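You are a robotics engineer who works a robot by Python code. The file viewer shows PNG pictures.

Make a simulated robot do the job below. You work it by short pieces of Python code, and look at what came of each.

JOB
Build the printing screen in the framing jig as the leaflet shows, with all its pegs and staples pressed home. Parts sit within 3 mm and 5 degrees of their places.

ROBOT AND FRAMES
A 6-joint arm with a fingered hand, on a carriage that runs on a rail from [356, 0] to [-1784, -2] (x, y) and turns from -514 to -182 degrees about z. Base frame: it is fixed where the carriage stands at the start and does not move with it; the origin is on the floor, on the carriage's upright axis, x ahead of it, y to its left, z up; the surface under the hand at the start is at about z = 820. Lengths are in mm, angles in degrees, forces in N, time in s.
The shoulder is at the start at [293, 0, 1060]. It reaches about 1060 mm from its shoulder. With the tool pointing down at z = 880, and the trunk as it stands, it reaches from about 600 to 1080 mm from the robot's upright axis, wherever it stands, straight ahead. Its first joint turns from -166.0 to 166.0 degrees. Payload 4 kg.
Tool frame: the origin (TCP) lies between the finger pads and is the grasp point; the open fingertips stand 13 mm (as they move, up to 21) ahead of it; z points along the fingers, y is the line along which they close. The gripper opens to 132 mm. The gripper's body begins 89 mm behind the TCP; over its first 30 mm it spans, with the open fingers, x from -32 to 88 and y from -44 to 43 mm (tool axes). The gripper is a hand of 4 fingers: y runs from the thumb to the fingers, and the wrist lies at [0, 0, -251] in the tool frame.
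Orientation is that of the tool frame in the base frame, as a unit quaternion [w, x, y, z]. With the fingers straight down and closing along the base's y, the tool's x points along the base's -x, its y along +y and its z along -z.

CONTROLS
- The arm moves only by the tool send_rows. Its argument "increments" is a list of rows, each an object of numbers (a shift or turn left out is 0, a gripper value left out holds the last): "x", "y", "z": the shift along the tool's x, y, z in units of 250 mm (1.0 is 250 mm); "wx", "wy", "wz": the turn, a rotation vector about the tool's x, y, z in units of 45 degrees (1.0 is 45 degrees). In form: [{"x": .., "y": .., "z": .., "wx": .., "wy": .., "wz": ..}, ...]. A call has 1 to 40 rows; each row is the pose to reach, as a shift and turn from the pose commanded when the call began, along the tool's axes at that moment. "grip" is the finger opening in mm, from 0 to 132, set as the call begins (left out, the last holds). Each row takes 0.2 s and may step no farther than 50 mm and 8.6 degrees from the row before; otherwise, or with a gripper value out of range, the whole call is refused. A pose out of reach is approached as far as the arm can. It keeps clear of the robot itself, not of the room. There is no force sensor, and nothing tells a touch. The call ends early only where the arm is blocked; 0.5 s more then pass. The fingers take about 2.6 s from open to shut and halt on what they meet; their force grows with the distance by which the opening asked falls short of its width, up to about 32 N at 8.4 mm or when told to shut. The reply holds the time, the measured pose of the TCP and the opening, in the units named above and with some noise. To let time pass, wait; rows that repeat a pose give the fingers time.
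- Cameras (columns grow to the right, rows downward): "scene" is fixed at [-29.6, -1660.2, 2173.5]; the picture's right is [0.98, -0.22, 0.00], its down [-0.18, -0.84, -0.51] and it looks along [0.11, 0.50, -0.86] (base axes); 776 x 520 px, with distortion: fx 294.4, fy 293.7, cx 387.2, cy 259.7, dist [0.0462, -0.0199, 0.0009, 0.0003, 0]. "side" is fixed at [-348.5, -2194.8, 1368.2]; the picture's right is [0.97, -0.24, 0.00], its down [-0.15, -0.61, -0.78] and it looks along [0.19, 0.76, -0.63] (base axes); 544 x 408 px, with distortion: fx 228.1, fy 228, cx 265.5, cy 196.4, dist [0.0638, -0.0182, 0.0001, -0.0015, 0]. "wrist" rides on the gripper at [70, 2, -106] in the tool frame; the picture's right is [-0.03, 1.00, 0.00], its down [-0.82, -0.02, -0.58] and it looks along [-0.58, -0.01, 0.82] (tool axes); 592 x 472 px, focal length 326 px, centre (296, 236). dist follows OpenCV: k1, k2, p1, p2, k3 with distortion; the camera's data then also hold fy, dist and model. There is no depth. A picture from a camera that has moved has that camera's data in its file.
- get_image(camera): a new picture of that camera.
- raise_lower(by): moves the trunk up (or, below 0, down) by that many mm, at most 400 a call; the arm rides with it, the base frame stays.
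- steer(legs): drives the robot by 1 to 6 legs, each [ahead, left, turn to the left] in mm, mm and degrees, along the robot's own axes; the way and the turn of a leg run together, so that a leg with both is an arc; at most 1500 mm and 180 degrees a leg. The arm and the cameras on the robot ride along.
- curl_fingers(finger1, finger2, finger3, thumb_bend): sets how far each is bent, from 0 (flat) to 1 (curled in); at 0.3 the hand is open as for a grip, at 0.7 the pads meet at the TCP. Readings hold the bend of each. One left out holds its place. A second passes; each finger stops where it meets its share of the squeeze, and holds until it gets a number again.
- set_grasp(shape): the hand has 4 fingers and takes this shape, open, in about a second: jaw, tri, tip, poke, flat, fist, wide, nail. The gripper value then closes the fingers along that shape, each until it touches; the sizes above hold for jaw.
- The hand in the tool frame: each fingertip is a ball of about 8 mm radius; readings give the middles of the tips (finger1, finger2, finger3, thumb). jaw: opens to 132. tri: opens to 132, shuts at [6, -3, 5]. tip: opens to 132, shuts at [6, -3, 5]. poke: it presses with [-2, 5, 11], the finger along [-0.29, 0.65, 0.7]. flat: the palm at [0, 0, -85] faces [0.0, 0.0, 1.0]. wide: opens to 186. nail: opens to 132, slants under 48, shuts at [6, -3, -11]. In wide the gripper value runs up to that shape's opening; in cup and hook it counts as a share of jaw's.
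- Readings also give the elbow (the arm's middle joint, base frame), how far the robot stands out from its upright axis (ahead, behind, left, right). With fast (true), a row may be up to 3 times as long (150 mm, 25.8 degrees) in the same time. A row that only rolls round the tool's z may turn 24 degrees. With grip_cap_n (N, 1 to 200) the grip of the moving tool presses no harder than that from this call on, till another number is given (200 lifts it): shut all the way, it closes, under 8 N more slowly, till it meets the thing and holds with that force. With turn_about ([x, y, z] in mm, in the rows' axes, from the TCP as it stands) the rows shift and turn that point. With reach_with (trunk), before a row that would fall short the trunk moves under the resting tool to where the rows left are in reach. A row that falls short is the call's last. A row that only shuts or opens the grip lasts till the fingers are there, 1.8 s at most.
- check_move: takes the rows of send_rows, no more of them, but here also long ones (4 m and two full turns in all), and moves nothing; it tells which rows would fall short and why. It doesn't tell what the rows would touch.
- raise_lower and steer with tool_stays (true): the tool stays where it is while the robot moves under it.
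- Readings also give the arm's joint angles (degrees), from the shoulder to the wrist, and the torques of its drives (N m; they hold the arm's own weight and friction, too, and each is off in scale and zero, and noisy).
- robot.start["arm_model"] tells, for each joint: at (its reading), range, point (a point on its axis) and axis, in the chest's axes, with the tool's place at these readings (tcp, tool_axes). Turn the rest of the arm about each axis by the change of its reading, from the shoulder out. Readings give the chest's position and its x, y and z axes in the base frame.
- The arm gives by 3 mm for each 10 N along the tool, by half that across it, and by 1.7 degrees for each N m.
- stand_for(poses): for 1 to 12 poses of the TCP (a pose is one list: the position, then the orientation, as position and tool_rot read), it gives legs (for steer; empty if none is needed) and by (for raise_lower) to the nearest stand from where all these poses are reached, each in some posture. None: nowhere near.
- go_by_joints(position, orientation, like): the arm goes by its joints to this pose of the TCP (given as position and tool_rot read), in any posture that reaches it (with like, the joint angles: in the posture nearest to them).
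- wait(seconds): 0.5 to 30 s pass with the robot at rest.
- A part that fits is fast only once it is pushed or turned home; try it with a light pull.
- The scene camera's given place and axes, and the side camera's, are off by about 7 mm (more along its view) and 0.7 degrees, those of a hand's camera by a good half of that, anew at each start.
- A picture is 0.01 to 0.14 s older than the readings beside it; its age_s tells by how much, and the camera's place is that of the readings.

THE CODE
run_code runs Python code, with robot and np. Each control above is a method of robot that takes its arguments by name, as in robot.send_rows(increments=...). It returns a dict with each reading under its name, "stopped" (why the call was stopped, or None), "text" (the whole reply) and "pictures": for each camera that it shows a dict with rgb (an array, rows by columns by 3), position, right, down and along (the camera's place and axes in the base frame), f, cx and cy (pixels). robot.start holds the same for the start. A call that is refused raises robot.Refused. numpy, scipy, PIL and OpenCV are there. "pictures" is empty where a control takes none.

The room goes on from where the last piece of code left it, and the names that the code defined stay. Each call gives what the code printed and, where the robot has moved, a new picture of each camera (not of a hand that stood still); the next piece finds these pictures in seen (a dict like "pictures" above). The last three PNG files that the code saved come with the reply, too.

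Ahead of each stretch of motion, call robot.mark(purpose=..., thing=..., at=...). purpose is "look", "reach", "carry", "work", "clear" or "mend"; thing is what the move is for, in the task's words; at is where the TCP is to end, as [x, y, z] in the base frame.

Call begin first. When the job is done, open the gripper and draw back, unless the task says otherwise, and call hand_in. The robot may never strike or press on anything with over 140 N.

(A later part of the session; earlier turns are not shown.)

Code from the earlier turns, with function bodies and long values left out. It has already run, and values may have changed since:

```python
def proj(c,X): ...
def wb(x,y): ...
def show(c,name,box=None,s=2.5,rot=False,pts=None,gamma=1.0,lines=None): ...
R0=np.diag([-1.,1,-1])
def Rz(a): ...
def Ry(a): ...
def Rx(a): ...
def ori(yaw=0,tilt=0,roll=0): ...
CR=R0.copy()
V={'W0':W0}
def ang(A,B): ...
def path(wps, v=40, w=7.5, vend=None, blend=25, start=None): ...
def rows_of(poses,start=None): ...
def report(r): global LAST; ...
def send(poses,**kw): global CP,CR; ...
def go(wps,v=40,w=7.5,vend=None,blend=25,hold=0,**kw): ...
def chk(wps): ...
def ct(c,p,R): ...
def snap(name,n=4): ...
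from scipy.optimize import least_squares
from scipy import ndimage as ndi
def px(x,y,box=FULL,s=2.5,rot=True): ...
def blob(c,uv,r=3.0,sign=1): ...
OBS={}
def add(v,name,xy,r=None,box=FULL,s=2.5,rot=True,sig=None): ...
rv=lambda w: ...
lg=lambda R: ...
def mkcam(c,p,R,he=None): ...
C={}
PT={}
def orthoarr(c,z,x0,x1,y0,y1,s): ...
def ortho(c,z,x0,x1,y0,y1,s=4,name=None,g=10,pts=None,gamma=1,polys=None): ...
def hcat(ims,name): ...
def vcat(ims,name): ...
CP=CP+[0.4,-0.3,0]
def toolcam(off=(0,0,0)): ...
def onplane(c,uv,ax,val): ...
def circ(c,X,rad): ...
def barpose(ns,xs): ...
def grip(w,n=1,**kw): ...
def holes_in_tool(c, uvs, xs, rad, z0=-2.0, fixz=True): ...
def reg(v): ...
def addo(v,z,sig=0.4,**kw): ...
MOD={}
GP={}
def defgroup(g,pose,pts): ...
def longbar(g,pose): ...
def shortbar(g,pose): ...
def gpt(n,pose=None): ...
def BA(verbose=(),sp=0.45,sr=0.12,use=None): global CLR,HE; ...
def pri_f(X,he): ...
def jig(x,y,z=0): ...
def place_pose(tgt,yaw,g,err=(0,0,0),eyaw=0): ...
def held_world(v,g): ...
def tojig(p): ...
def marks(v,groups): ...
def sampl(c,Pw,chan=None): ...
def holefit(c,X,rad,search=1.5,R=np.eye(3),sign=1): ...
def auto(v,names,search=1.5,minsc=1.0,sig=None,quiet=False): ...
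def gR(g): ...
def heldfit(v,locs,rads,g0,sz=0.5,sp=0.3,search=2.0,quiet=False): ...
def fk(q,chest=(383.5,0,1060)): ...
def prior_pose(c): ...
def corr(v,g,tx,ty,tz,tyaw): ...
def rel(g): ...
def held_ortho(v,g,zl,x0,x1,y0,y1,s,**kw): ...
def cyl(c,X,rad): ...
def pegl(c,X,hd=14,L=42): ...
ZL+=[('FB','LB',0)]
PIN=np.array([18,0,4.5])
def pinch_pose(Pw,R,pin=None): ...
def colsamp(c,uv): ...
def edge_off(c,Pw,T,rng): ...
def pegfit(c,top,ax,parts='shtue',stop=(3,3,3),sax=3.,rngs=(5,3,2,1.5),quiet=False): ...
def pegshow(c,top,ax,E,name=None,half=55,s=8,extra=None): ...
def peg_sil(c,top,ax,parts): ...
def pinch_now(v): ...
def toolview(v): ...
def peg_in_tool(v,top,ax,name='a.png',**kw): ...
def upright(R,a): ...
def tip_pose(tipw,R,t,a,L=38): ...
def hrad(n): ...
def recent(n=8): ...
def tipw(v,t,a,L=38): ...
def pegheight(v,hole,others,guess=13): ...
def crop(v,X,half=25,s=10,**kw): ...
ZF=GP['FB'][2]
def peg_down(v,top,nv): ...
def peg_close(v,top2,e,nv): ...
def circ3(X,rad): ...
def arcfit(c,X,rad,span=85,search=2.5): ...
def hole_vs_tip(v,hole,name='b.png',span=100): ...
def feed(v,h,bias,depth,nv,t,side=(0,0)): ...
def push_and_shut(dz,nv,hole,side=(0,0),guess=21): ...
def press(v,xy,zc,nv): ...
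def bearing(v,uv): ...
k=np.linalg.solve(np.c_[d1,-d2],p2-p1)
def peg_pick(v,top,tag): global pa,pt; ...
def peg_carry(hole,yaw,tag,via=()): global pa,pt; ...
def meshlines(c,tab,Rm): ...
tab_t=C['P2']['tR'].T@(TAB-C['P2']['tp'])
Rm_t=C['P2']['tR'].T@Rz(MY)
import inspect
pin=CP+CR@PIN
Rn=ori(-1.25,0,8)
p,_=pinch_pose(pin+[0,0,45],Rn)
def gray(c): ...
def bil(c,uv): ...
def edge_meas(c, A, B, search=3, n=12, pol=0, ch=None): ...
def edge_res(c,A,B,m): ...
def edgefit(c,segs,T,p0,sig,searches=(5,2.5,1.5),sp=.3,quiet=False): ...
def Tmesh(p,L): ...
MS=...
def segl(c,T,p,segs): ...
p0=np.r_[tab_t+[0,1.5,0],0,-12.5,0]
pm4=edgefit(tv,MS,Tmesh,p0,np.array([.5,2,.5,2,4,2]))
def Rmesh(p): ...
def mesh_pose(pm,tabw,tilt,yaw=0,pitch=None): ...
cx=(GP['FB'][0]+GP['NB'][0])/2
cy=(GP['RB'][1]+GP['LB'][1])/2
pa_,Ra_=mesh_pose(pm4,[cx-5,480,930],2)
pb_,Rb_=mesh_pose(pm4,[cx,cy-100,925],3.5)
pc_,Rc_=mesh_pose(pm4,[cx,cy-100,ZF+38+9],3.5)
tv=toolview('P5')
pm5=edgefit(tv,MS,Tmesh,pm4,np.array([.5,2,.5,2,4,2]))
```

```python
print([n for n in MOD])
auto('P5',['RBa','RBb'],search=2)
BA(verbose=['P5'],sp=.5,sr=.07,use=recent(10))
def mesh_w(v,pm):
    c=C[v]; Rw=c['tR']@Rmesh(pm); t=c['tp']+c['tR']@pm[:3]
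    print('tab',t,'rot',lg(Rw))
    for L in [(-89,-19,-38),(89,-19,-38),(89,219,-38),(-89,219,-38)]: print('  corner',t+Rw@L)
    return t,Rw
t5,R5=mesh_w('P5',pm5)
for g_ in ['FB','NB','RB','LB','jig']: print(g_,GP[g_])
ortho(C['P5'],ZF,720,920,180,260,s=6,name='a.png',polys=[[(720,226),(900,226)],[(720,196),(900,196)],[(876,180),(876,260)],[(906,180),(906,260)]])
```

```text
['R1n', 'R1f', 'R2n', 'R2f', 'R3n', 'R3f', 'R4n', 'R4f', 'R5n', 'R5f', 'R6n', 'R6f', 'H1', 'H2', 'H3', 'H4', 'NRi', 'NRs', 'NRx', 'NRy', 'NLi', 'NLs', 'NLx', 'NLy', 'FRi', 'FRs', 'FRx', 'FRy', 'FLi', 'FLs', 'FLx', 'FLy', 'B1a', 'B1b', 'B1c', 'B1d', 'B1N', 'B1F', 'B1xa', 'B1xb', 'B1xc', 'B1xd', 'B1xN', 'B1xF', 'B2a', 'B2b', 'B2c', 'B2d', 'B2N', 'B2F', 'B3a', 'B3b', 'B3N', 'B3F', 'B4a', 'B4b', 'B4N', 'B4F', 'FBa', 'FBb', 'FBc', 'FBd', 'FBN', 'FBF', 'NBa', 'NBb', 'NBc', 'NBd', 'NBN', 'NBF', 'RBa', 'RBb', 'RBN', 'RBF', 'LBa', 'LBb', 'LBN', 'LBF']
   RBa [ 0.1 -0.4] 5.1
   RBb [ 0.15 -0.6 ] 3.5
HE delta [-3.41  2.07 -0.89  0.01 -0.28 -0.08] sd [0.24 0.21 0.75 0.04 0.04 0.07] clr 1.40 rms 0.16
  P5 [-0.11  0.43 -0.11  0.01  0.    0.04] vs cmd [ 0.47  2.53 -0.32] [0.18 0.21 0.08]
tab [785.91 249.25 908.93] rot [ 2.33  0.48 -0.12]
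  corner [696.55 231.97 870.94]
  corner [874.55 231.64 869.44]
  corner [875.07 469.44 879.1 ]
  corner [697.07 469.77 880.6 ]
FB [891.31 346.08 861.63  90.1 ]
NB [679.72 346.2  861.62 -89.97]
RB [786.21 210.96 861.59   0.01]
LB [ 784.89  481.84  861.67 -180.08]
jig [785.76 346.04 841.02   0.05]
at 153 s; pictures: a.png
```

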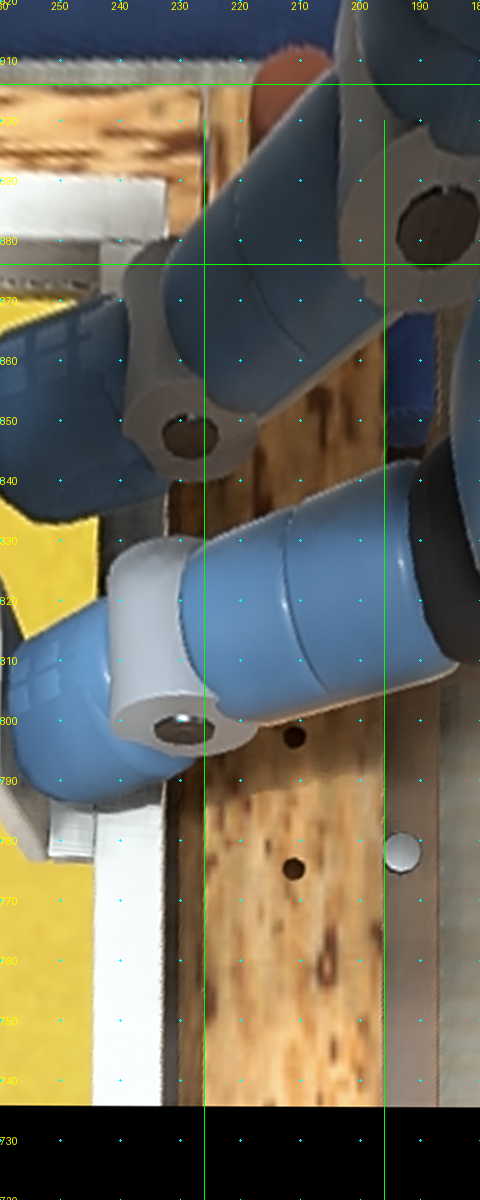

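```python
def turn_about(P,dR,d=(0,0,0),v=None):
    # rotate commanded pose about world point P (given as measured in view v) then shift
    P=np.array(P,float)
    if v is not None: P=P-(C[v]['tp']-V[v]['CP'])
    return P+dR@(CP-P)+np.array(d,float),dR@CR
nb=t5+R5@[0,-19,-38]
p1,R1=turn_about(nb,Rx(1.9)@Ry(-0.3),(0,-3.4,-5),'P5')
p2=p1+[0,0,-15.5]
r=go([(p1,R1),(p2,R1)],v=6,w=1.2,vend=3,blend=2,hold=2)
snap('P6',4);V['P6']['load']=1;reg('P6')
tv=toolview('P6'); pm6=edgefit(tv,MS,Tmesh,pm5,np.array([.5,2,.5,2,4,2]))
auto('P6',['RBb','RBa','FBa','FBd'],search=2,minsc=2.5)
show(tv,'a.png',s=2.2,rot=True,lines=meshlines(tv,pm6[:3],Rmesh(pm6))+[proj(tv,Tmesh(pm6,np.array([(79,209,-30),(0,209,-30)])))],pts=marks('P6',['FB','NB','RB','LB']))
t6,R6=mesh_w('P6',pm6)
```

```text
t 155.0 cmd [803.58 241.25 883.8 ] meas-cmd [0.32 0.85 1.3 ] rot [-0.12  0.07 -0.02] grip 0.8 stopped None
  joints [-21.2, 26.1, 0.0, 122.3, 35.5, 30.5, -100.4] torq [0.39, -19.69, -0.94, -6.33, 0.14, 0.09, 0.0]
P6 cam in cmd tool [  69.42    4.57 -106.58] [ 0.2   0.01 -0.2 ]
fit [ 18.24   2.76  -4.02  -1.25 -14.49  -0.84] 
 res px [-0.21 -0.35  0.04  0.28 -0.02  0.1   0.2   0.1  -0.22 -0.22  0.02  0.07 -0.05  0.2 ] 
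 str [104. 104.  46.  46. 121. 131.  21.  81.  28.  52.  81.  46.  60. 103.]
   RBb [ 2.3 -0.7] 0.0
   RBa [ 0.1  -0.15] 5.1
   FBa [ 0.05 -0.25] 5.0
   FBd [-0.2  0.4] 4.7
tab [785.7  243.54 889.83] rot [ 3.59 -0.12 -0.35]
  corner [696.68 227.5  850.54]
  corner [874.68 226.41 850.89]
  corner [876.1  463.94 865.79]
  corner [698.1  465.03 865.44]
at 155 s; pictures: scene, wrist, side, a.png
```

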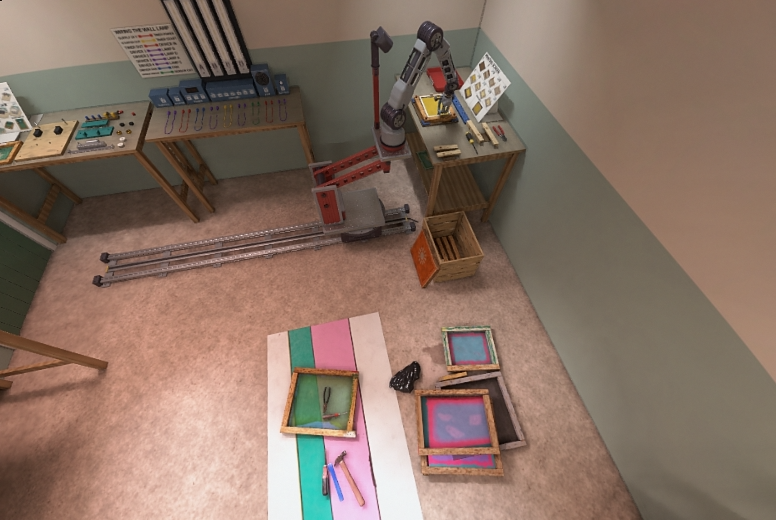

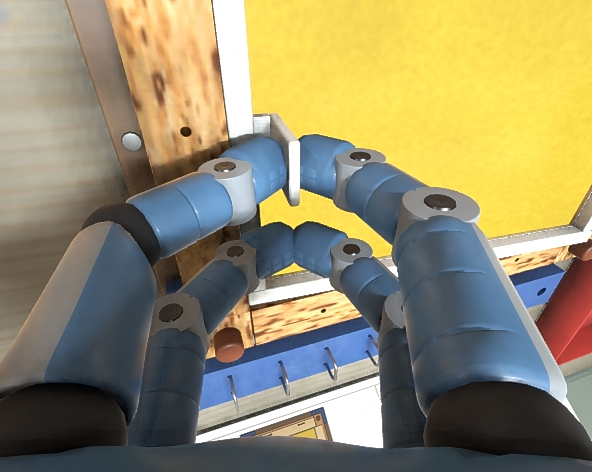

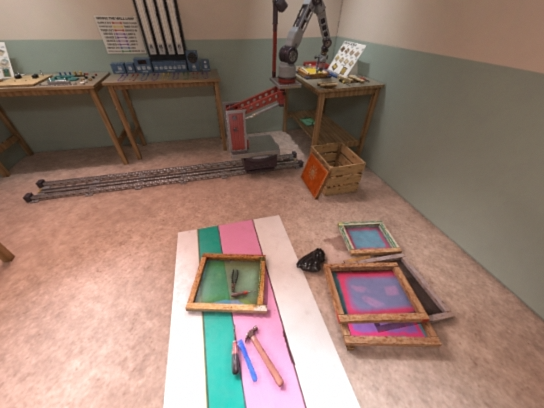

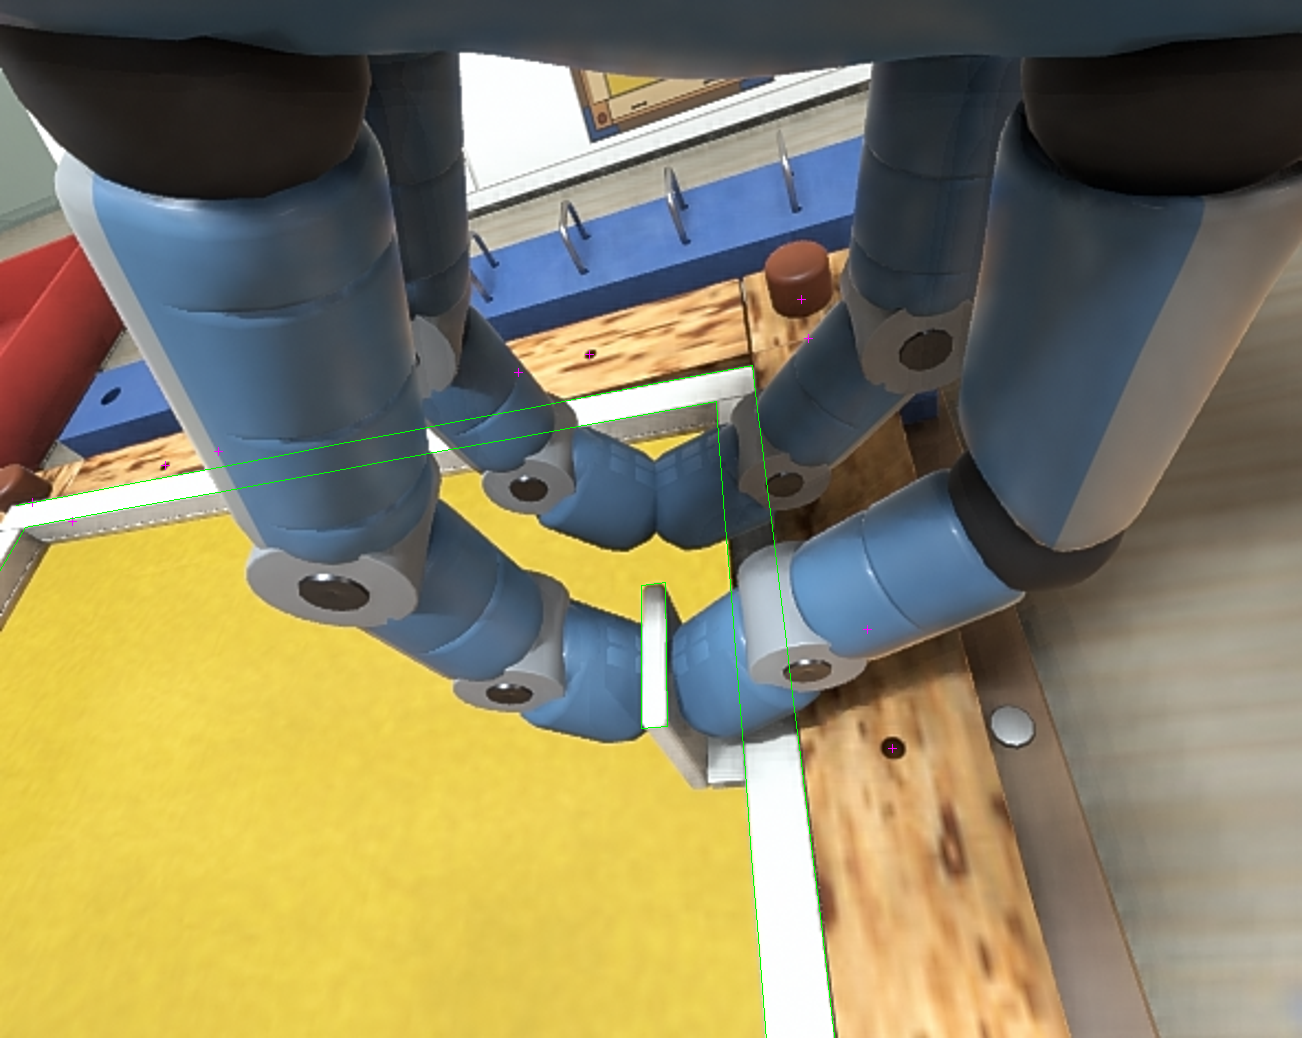

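```python
nb=t6+R6@[0,-19,-38]
p1,R1=turn_about(nb,Rz(0.3)@Rx(-2.6),(0,0.2,-1),'P6')
p2,R2=turn_about(nb,Rz(0.3)@Rx(-5.2),(0,0.3,-4),'P6')
R3=ori(0.3,0,3); tabf=np.array([785.6,246.2,876.6]); p3=tabf-R3@np.array([18.2,0.4,-4.4])-np.array([0.3,0.5,0.6])
print(p1,p2,p3)
r=go([(p1,R1),(p2,R2),(p3,R3)],v=5,w=1.6,vend=2,blend=1,hold=2)
snap('P7',4);V['P7']['load']=1;reg('P7')
tv=toolview('P7'); pm7=edgefit(tv,MS,Tmesh,np.r_[18.2,.4,-4.4,-.3,-3.5,-.7],np.array([.5,2,.5,2,4,2]))
auto('P7',['RBa','FBa','FBd'],search=2,minsc=2.5)
show(tv,'a.png',s=2.2,rot=True,lines=meshlines(tv,pm7[:3],Rmesh(pm7))+[proj(tv,Tmesh(pm7,np.array([(79,209,-30),(0,209,-30)])))],pts=marks('P7',['FB','NB','RB','LB']))
t7,R7=mesh_w('P7',pm7)
```

```text
[803.49 243.08 882.06] [803.48 244.69 878.26] [803.5  245.63 871.59]
t 157.5 cmd [803.5  245.63 871.59] meas-cmd [-0.    0.87  0.91] rot [ 0.21 -0.01  0.04] grip 0.0 stopped None
  joints [-29.1, 28.6, 0.0, 117.7, 5.2, 32.3, -65.8] torq [-0.11, -21.27, -0.95, -6.18, -0.03, -0.11, 0.01]
P7 cam in cmd tool [  69.01    3.1  -104.4 ] [-0.18  0.14 -0.21]
fit [17.89  0.12 -4.19  0.12 -4.41 -0.59] 
 res px [ 0.45  0.28 -0.88 -0.91  0.11  0.11  0.05  0.02 -0.1  -0.13  0.02  0.36 -0.49  0.42] 
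 str [ 59.  55.  60.  64.  48.  74. 104. 119.  58.  60.  14.  36.  75.  48.]
   RBa [-0.2 -0.7] 4.8
   FBa [-0.35 -0.6 ] 4.7
   FBd outside
tab [785.96 246.72 875.51] rot [-1.28 -0.75  0.52]
  corner [697.64 226.06 836.8 ]
  corner [875.62 227.7  839.1 ]
  corner [873.49 465.63 833.78]
  corner [695.51 463.99 831.48]
at 158 s; pictures: scene, wrist, side, a.png
```

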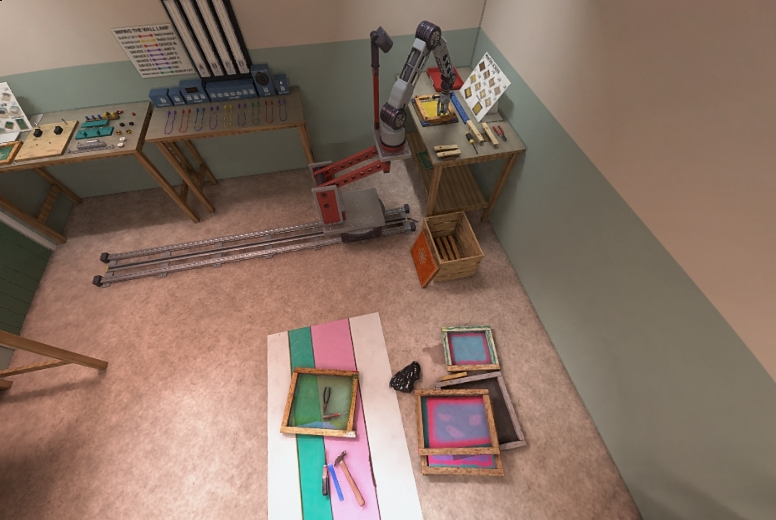

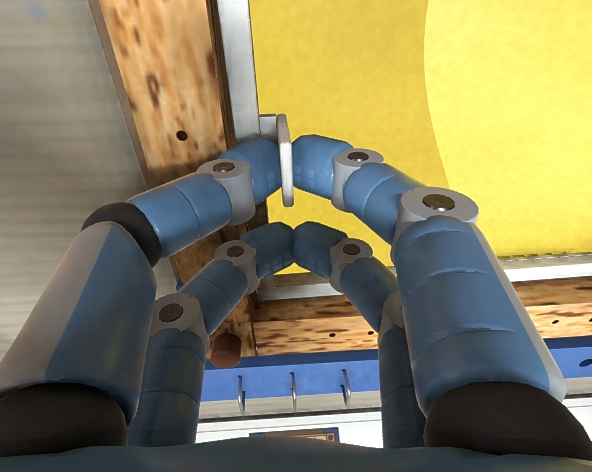

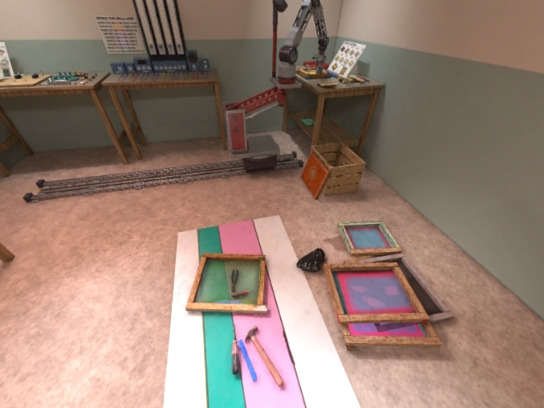

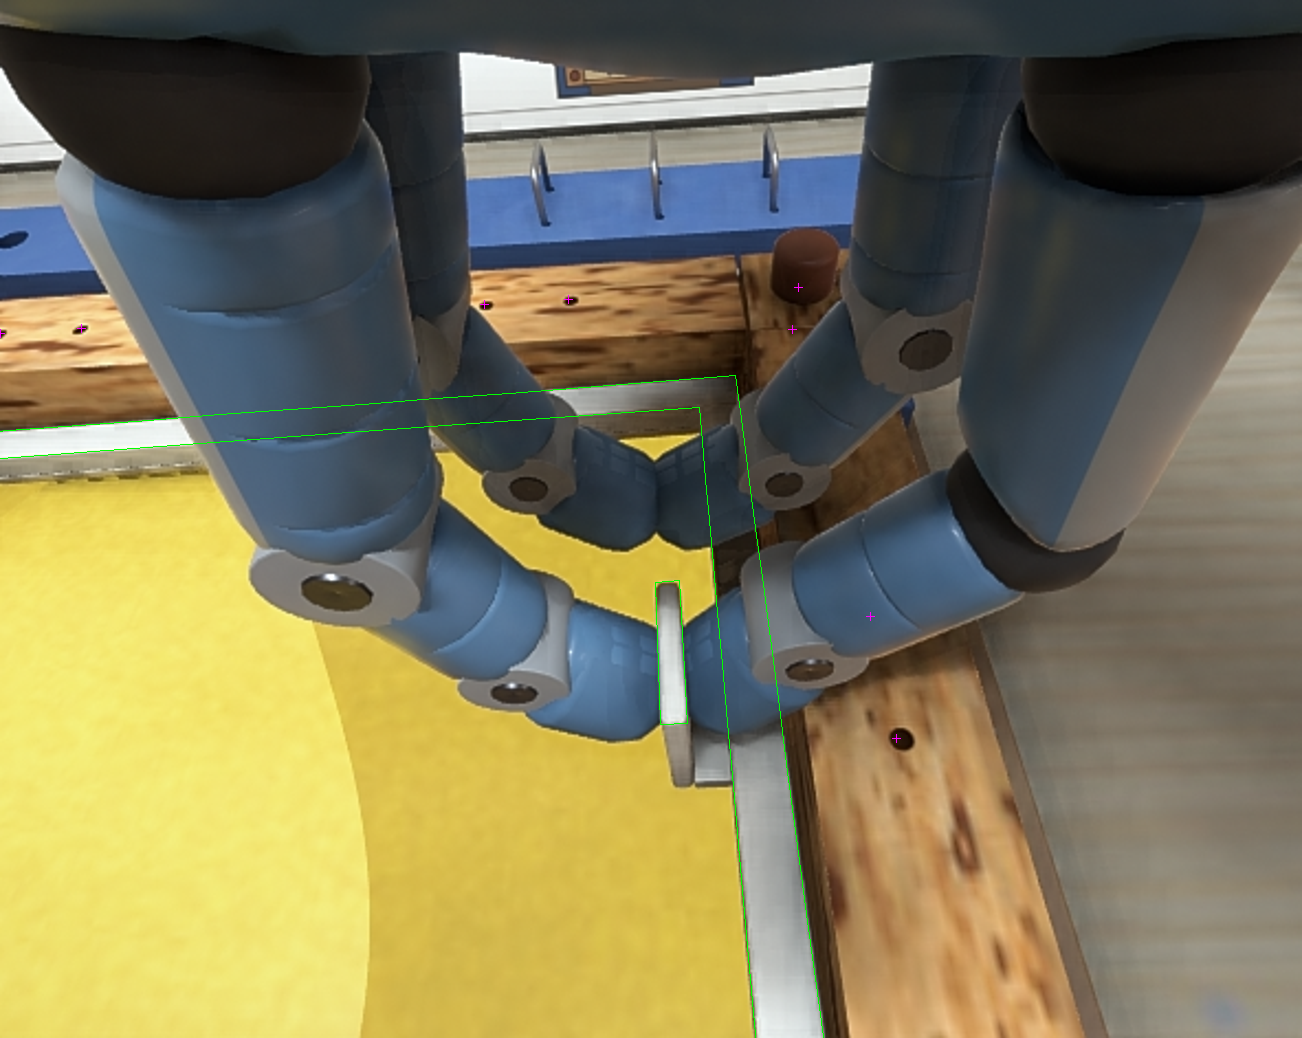

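```python
print(list(V))
cand=[]
for v in V:
    if v not in C: continue
    u=proj(C[v],[[994,28,852],[1066,-24,852]]); 
    d=(np.array([994,28,852])-C[v]['position'])@C[v]['along']
    if d>0 and (u[:,0]>0).all() and (u[:,0]<592).all() and (u[:,1]>0).all() and (u[:,1]<430).all(): cand.append((v,round(d),np.round(C[v]['position'])))
print(cand)
print({k:v for k,v in PT.items() if k[0] in 'LS'})
```

```text
['W0', 'L', 'A', 'B', 'C1', 'C2', 'C3', 'C4', 'C5', 'D1', 'D2', 'D3', 'D4', 'E1', 'E2', 'E3', 'F1', 'F2', 'F3', 'F4', 'G1', 'G2', 'G3', 'H1', 'H2', 'H3', 'H4', 'H5', 'H6', 'H7', 'I1', 'I2', 'I3', 'I4', 'J1', 'J2', 'J3', 'J4', 'K1', 'K2', 'K3', 'K4', 'K5', 'K6', 'K7', 'K8', 'K9', 'K10', 'K11', 'K12', 'K13', 'M1', 'M2', 'M3', 'M4', 'M5', 'M6', 'M7', 'M8', 'N1', 'N2', 'N3', 'N5', 'N6', 'N7', 'N8', 'O1', 'O2', 'O3', 'O5', 'O6', 'O7', 'O8', 'O9', 'P1', 'P2', 'P3', 'P4', 'P5', 'P6', 'P7']
[('W0', 484, array([ 642.,  248., 1191.])), ('A', 479, array([ 567.,   44., 1137.])), ('B', 427, array([ 659.,   44., 1137.])), ('C1', 284, array([ 732.,  132., 1012.])), ('K3', 575, array([756., 620., 949.])), ('K4', 566, array([756., 620., 928.])), ('K5', 567, array([756., 621., 927.])), ('K6', 549, array([684., 580., 979.])), ('K7', 544, array([685., 579., 971.])), ('K8', 541, array([684., 579., 961.])), ('K9', 537, array([683., 579., 952.])), ('K10', 535, array([684., 579., 949.])), ('K11', 541, array([685., 578., 968.])), ('K12', 539, array([685., 579., 959.])), ('K13', 538, array([685., 580., 959.])), ('N5', 235, array([792., 214., 972.])), ('N6', 229, array([790., 215., 953.])), ('N7', 234, array([790., 216., 964.])), ('N8', 228, array([790., 214., 950.])), ('O5', 351, array([668., 313., 968.])), ('O6', 342, array([669., 311., 953.])), ('O7', 339, array([669., 311., 946.])), ('O8',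 346, array([669., 311., 965.])), ('O9', 341, array([669., 310., 953.]))]
{'S1a': array([ 720.22, -106.34,  851.43]), 'S1b': array([ 742.31, -106.51,  851.22]), 'L1a': array([992.34, 103.74, 848.87]), 'L1b': array([993.07,  81.73, 849.5 ]), 'L1d': array([995.04, -47.95, 854.49]), 'L2a': array([1065.68,   51.96,  851.66]), 'L2c': array([1065.16,  -77.94,  852.18]), 'L2d': array([1067.64, -100.79,  850.4 ])}
at 158 s; pictures: none, as the robot has not moved
```

```python
show(V['B'],'a.png',s=2.5,rot=True)
show(V['N7'],'b.png',s=2.2,rot=True)
show(V['C1'],'c.png',s=2.2,rot=True)
```

```text
at 158 s; pictures: a.png, b.png, c.png
```

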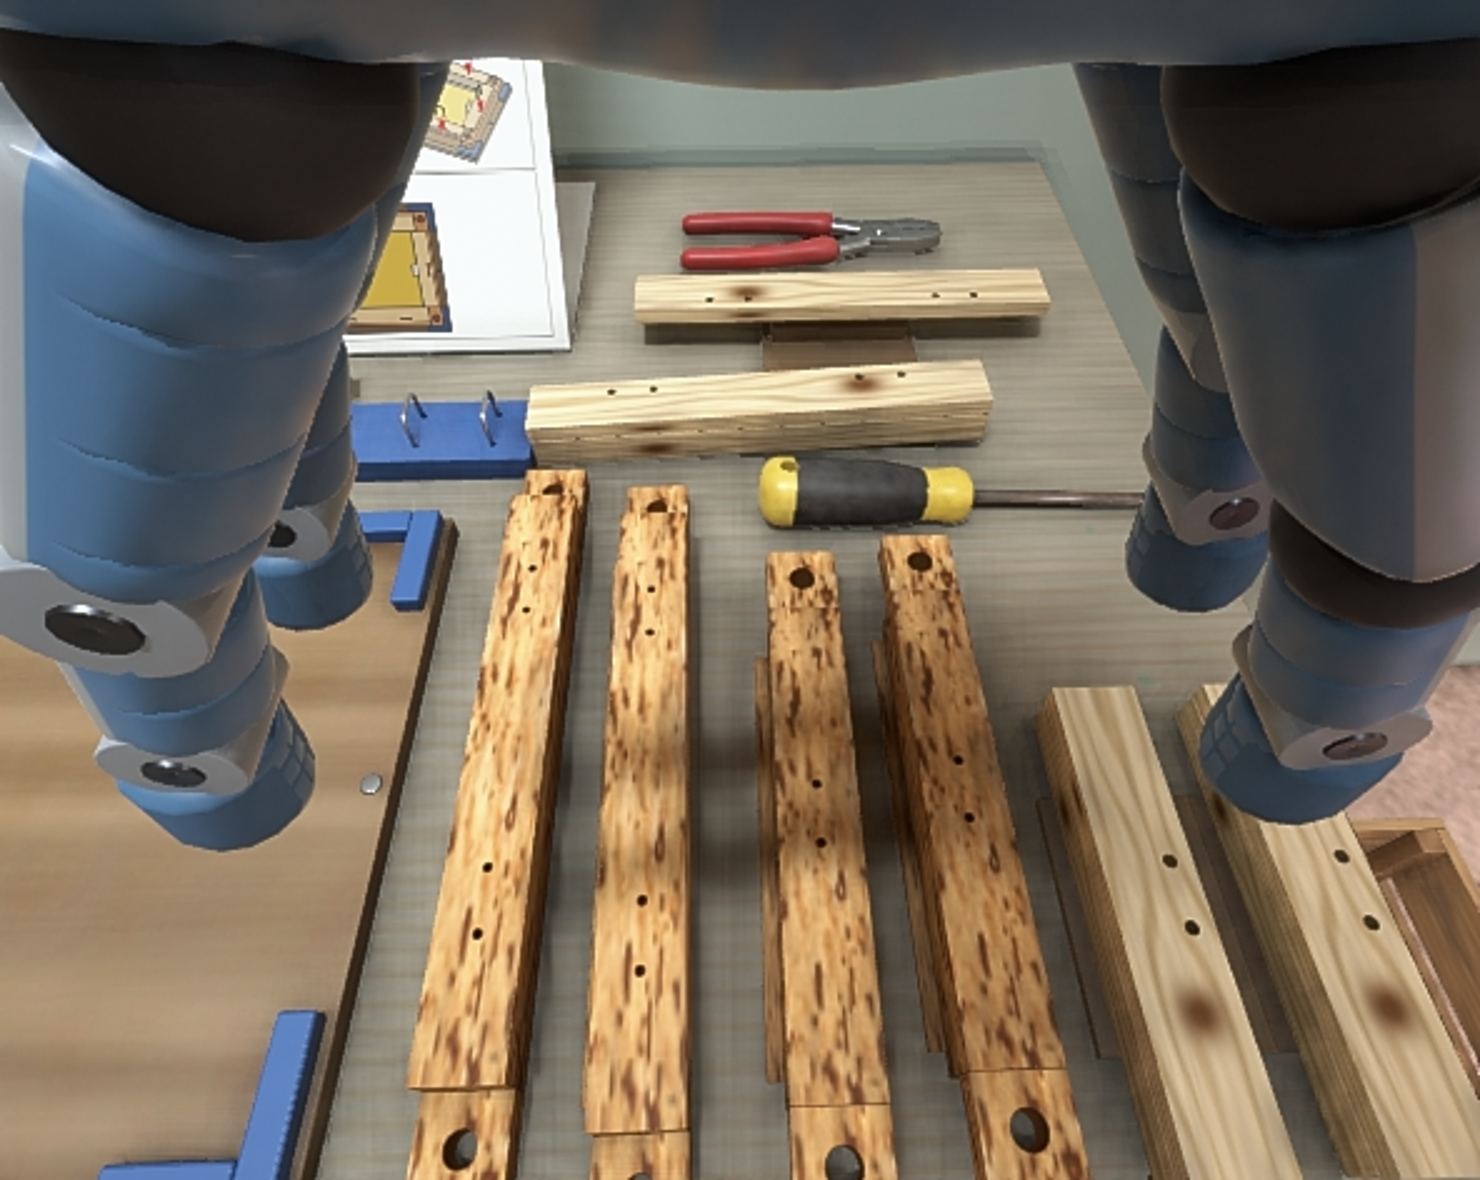

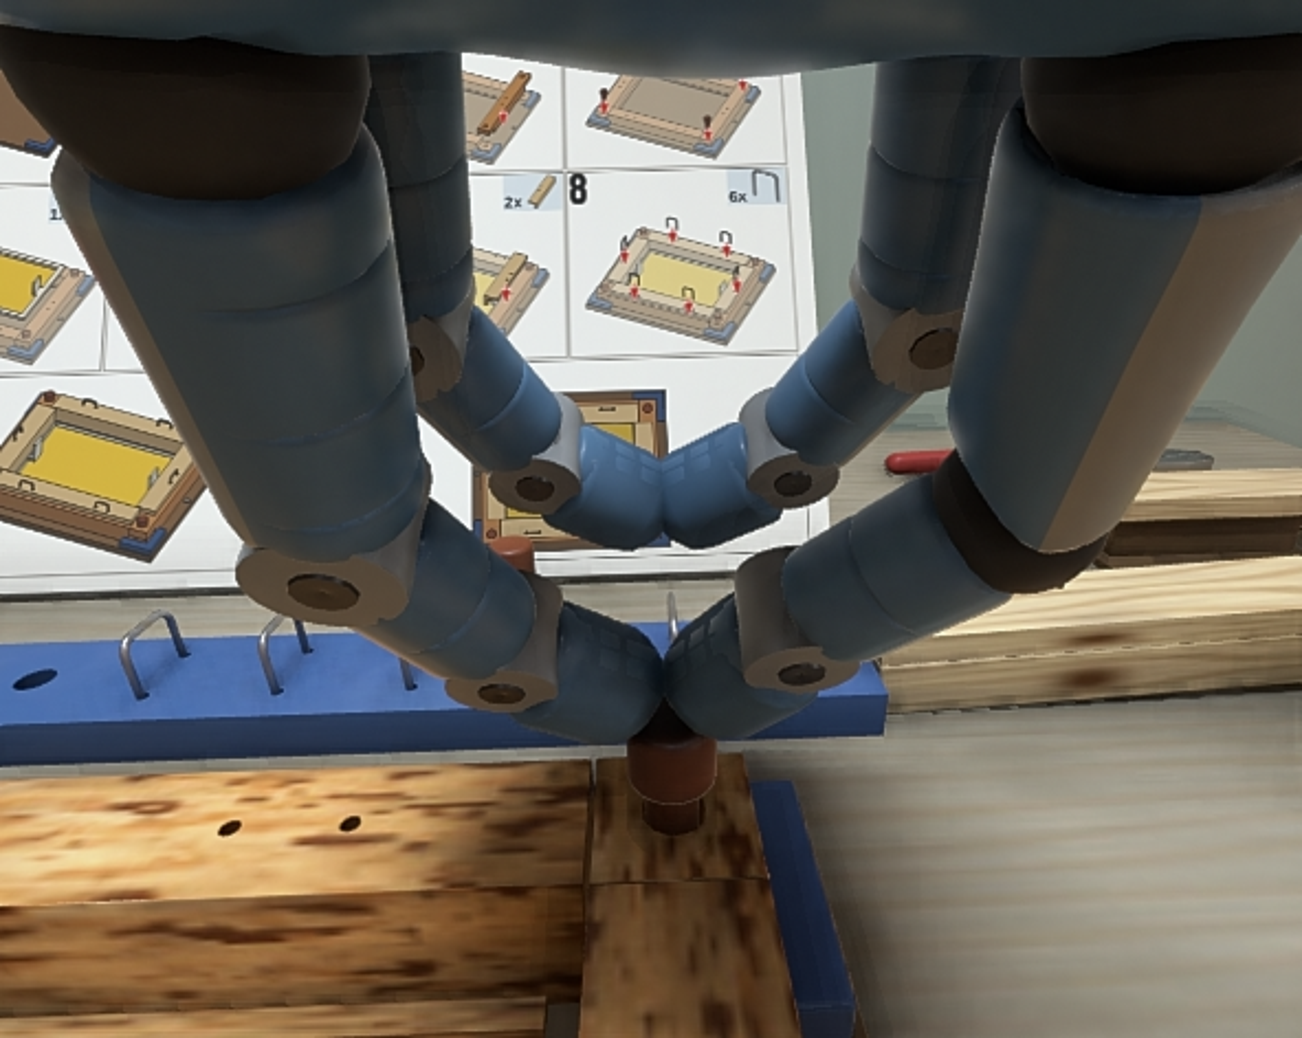

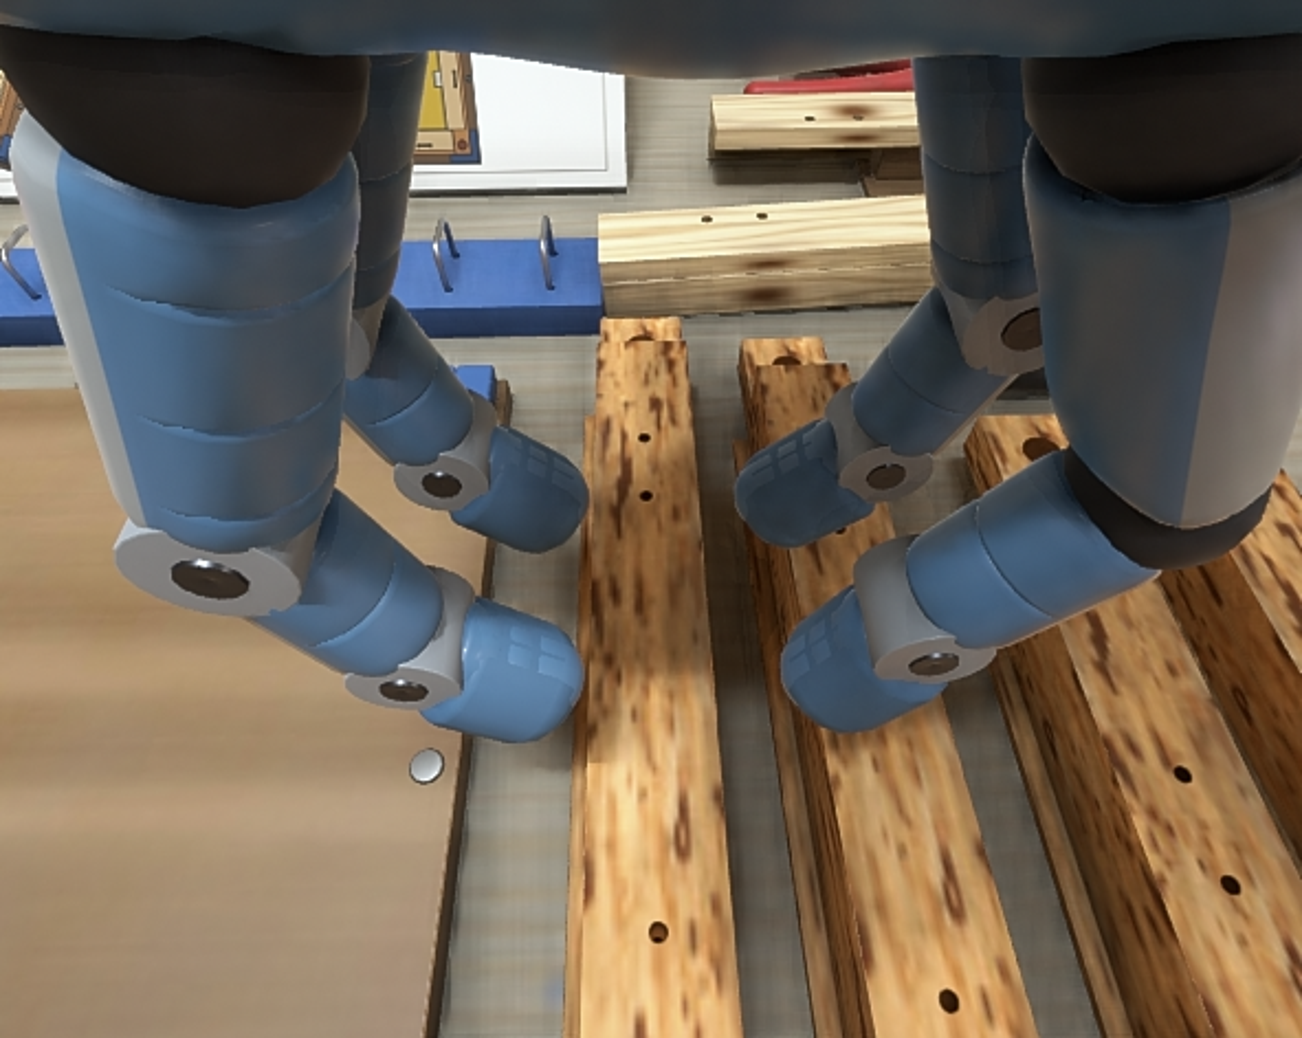

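```python
print(V['C3']['r']['fingertips'],V['C1']['r']['fingertips'],V['C1']['r']['gripper_width'])
tc=toolcam()
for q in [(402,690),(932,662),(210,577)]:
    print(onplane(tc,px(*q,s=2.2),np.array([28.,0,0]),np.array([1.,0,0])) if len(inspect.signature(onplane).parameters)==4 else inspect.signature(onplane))
robot.mark(purpose='clear',thing='mesh',at=[803,246,900])
grip(12,2)
chk([(CP+[0,0,40],CR),(np.array([986,28,925]),ori(-88.5)),(np.array([986,28,890]),ori(-88.5))])
ps=path([(CP+[0,0,52],ori(0)),(np.array([986,28,925]),ori(-88.5)),(np.array([986,28,895]),ori(-88.5))],v=38,w=7.5,vend=5,blend=18)
k=next(i for i,(p,R) in enumerate(ps) if p[2]>893); print(k,len(ps))
send(ps[:k+1])
robot.mark(purpose='reach',thing='long strip',at=[986,28,852])
send(ps[k+1:]+[ps[-1]],grip=42)
snap('Q1',4);reg('Q1')
show(C['Q1'],'a.png',s=2.5,rot=True,pts=proj(C['Q1'],[PT[n] for n in PT if n[0]=='L']))
```

```text
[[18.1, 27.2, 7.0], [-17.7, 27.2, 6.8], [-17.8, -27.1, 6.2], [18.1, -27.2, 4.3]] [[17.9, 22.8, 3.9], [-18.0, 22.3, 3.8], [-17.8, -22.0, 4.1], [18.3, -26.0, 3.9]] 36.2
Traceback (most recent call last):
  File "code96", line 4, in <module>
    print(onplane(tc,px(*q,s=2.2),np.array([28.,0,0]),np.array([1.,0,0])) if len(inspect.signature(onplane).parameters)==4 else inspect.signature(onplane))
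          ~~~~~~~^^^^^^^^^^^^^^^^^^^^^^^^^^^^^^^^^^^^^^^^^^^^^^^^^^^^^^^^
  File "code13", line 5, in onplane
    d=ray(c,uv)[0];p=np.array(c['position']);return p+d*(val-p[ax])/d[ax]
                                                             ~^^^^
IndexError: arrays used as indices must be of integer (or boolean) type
at 158 s; pictures: none, as the robot has not moved
```

```python
tc=toolcam()
for q in [(402,690),(932,662),(210,577)]: print(onplane(tc,px(*q,s=2.2),0,28.))
robot.mark(purpose='clear',thing='mesh',at=[803,246,900])
grip(12,2)
ps=path([(CP+[0,0,52],ori(0)),(np.array([986,28,925]),ori(-88.5)),(np.array([986,28,895]),ori(-88.5))],v=38,w=7.5,vend=5,blend=18)
k=next(i for i,(p,R) in enumerate(ps) if p[2]>893); print(k,len(ps))
print(robot.check_move(increments=rows_of(ps))['text'])
send(ps[:k+1])
robot.mark(purpose='reach',thing='long strip',at=[986,28,852])
send(ps[k+1:]+[ps[-1]],grip=42)
snap('Q1',4);reg('Q1')
show(C['Q1'],'a.png',s=2.5,rot=True,pts=proj(C['Q1'],[PT[n] for n in PT if n[0]=='L']))
```

```text
[ 28.    37.28 -14.7 ]
[ 28.   -33.28 -19.9 ]
[ 28.    48.14 -44.88]
t 159.0 cmd [803.5  245.63 871.59] meas-cmd [-0.    0.97  1.21] rot [ 0.21 -0.01  0.04] grip 11.8 stopped None
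  joints [-29.0, 28.6, 0.0, 117.7, 5.3, 32.3, -65.8] torq [0.17, -20.56, -1.05, -6.02, -0.15, -0.07, 0.02]
  tips [[18.0, 14.0, 5.1], [-17.6, 12.9, 4.6], [-18.0, -12.9, 4.9], [17.8, -14.3, 4.6]] [0.66, 0.67, 0.67, 0.66]
1 16
every row is in reach
fingertips at the last pose, as now bent (base frame): [[999.0, 47.0, 889.0], [999.0, 11.0, 889.0], [973.0, 10.0, 889.0], [971.0, 46.0, 889.0]]
t 159.9 cmd [805.36 243.41 919.04] meas-cmd [-0.36  1.79  2.86] rot [ 0.2  -0.   -0.16] grip 12.5 stopped None
  joints [-30.1, 24.1, 0.0, 115.0, 0.6, 40.7, -59.3] torq [-0.26, -20.18, -1.22, -7.0, -0.16, 0.05, 0.05]
t 163.0 cmd [986.  28. 895.] meas-cmd [ 0.5  0.7 -1.3] rot [0.32 0.   0.28] grip 41.7 stopped None
  joints [-2.7, 38.4, 0.0, 93.4, 0.4, 48.1, 0.7] torq [0.06, -25.81, -1.42, -7.71, -0.15, -0.05, 0.0]
Q1 cam in cmd tool [  70.38    1.84 -105.9 ] [ 0.02  0.36 -0.26]
at 163 s; pictures: scene, wrist, side, a.png
```

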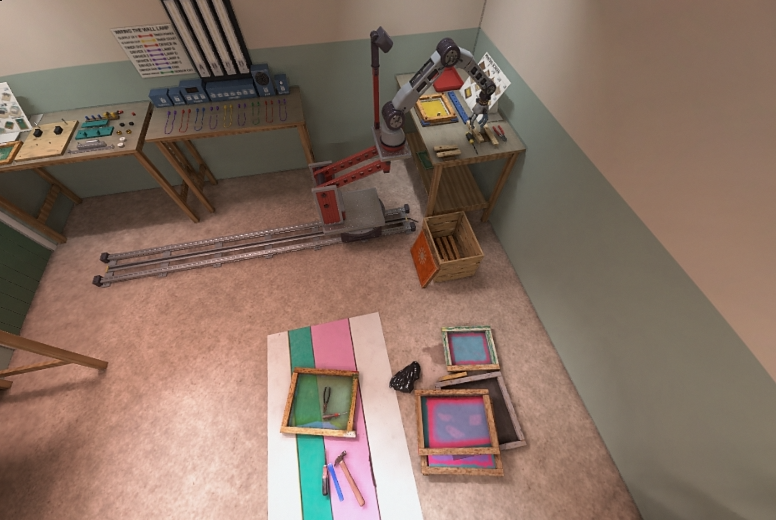

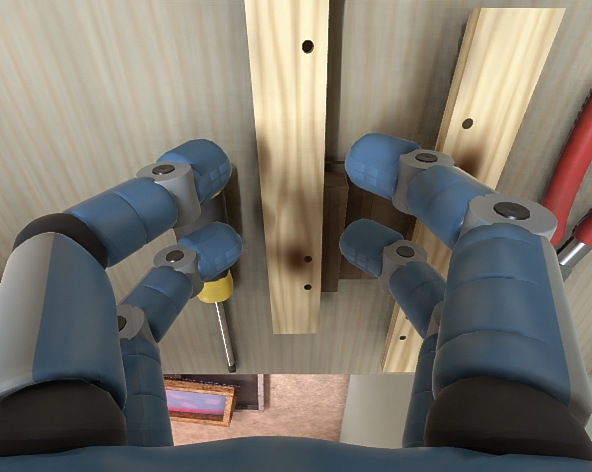

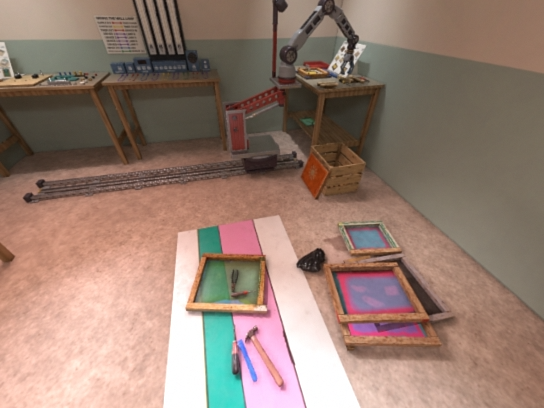

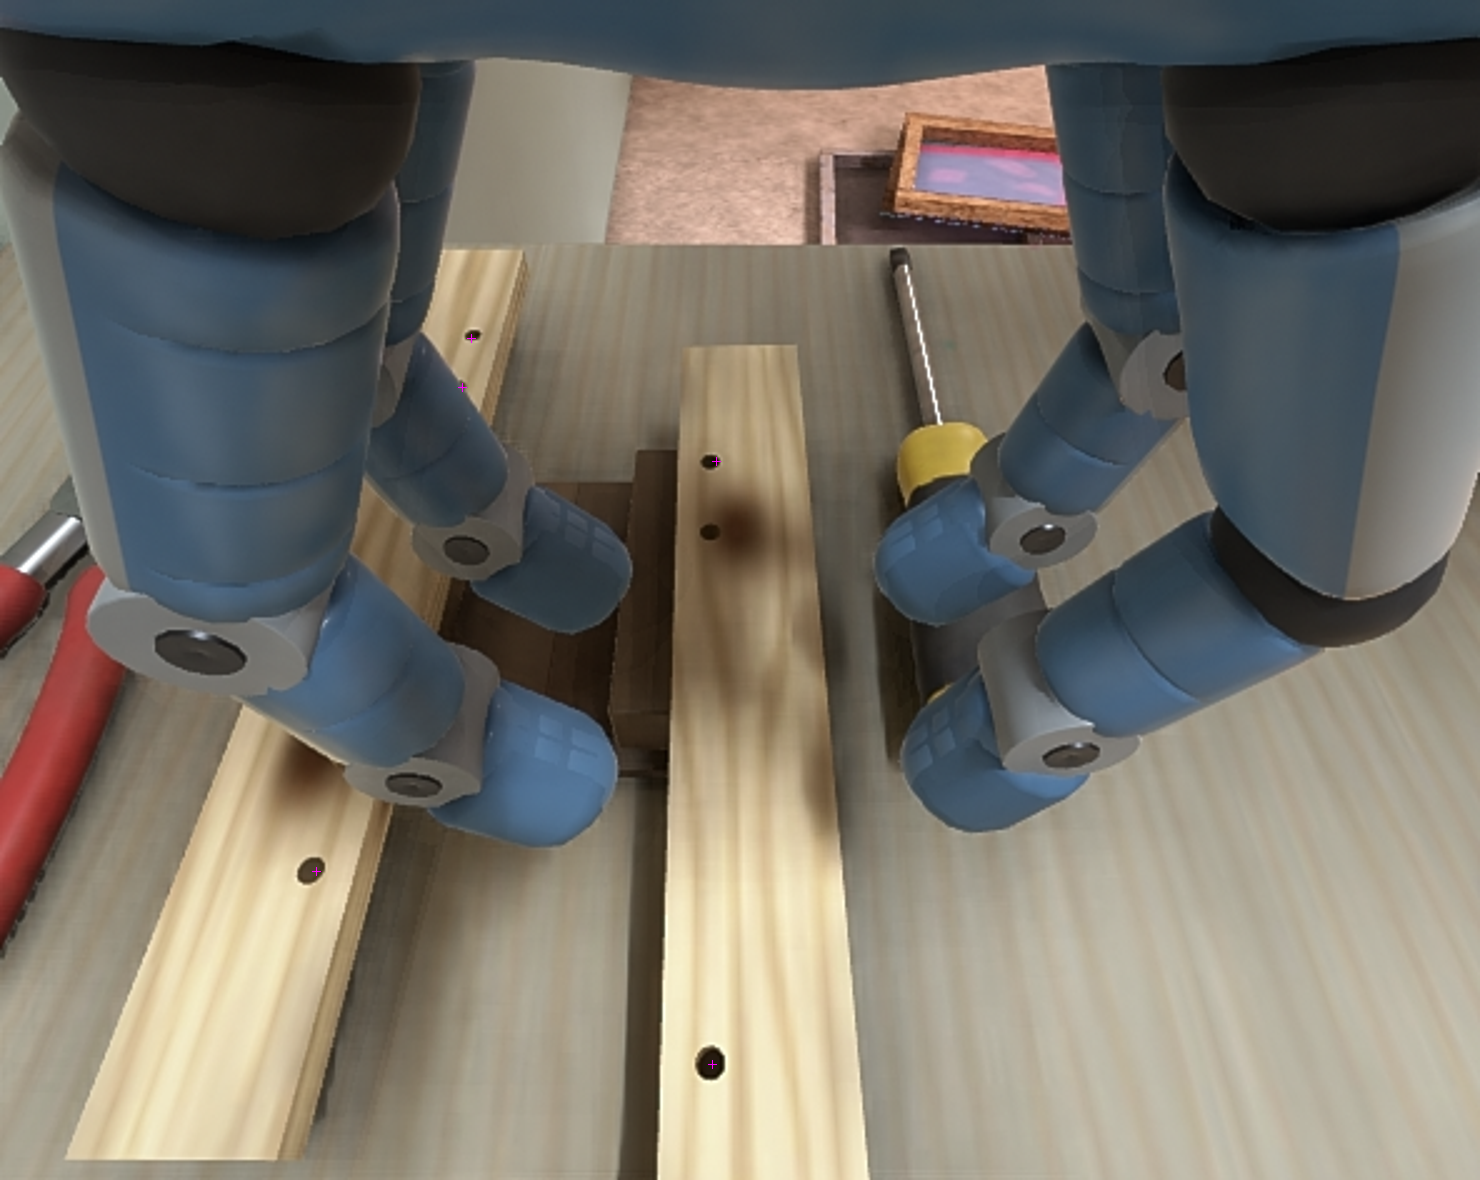

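```python
print(ZL)
print([(k,v) for k,v in OBS.items() if k[1][0] in 'LS' and k[1][1] in '12'])
ortho(C['Q1'],852,900,1110,-150,110,s=5,name='a.png')
```

```text
[('B1', 'B2', 0), ('B1', 'B1x', 0), ('B1', 'B3', 0), ('B1', 'B4', 0), ('FB', 'NB', 0), ('FB', 'RB', 0), ('FB', 'LB', 0)]
[(('A', 'S1a'), (array([146.11, 197.93]), 0.2)), (('A', 'S1b'), (array([152.29, 216.78]), 0.2)), (('A', 'L1a'), (array([342.53, 356.79]), 0.2)), (('A', 'L1b'), (array([327.54, 357.72]), 0.2)), (('A', 'L1d'), (array([239.32, 363.13]), 0.2)), (('A', 'L2a'), (array([307.58, 386.39]), 0.2)), (('A', 'L2c'), (array([226.38, 387.98]), 0.2)), (('A', 'L2d'), (array([212.66, 388.  ]), 0.2)), (('B', 'S1a'), (array([114.65, 100.25]), 0.2)), (('B', 'S1b'), (array([123.4 , 127.03]), 0.2)), (('B', 'S2a'), (array([ 42.93, 102.25]), 0.2)), (('B', 'S2b'), (array([ 54.78, 128.9 ]), 0.2)), (('B', 'L1a'), (array([346.94, 314.64]), 0.2)), (('B', 'L1b'), (array([330.11, 315.77]), 0.2)), (('B', 'L1d'), (array([231.  , 321.75]), 0.2)), (('B', 'L2a'), (array([307.64, 351.48]), 0.2)), (('B', 'L2c'), (array([217.27, 353.21]), 0.2)), (('B', 'L2d'), (array([202.03, 353.48]), 0.2)), (('W0', 'L1a'), (array([204.59, 296.41]), 0.2)), (('W0', 'L1b'), (array([189.92, 297.2 ]), 0.2)), (('W0', 'L2a'), (array([180.69, 330.28]), 0.2)), (('C1', 'L1a'), (array([270.08, 371.73]), 0.2)), (('C1', 'L1b'), (array([245.01, 373.29]), 0.2)), (('C1', 'L2a'), (array([223.33, 417.46]), 0.2)), (('C2', 'L1a'), (array([261.41, 415.27]), 0.2)), (('C2', 'L1b'), (array([232.94, 417.01]), 0.2)), (('E1', 'L1a'), (array([327.07, 400.09]), 0.2)), (('E1', 'L1b'), (array([300.93, 401.64]), 0.2)), (('G1', 'L1b'), (array([381.27, 415.78]), 0.2)), (('G1', 'L1d'), (array([233.1 , 426.48]), 0.2)), (('I1', 'S1a'), (array([104.5 ,  64.78]), 0.3)), (('I1', 'S1b'),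 (array([123.69, 124.58]), 0.3))]
at 163 s; pictures: a.png
```

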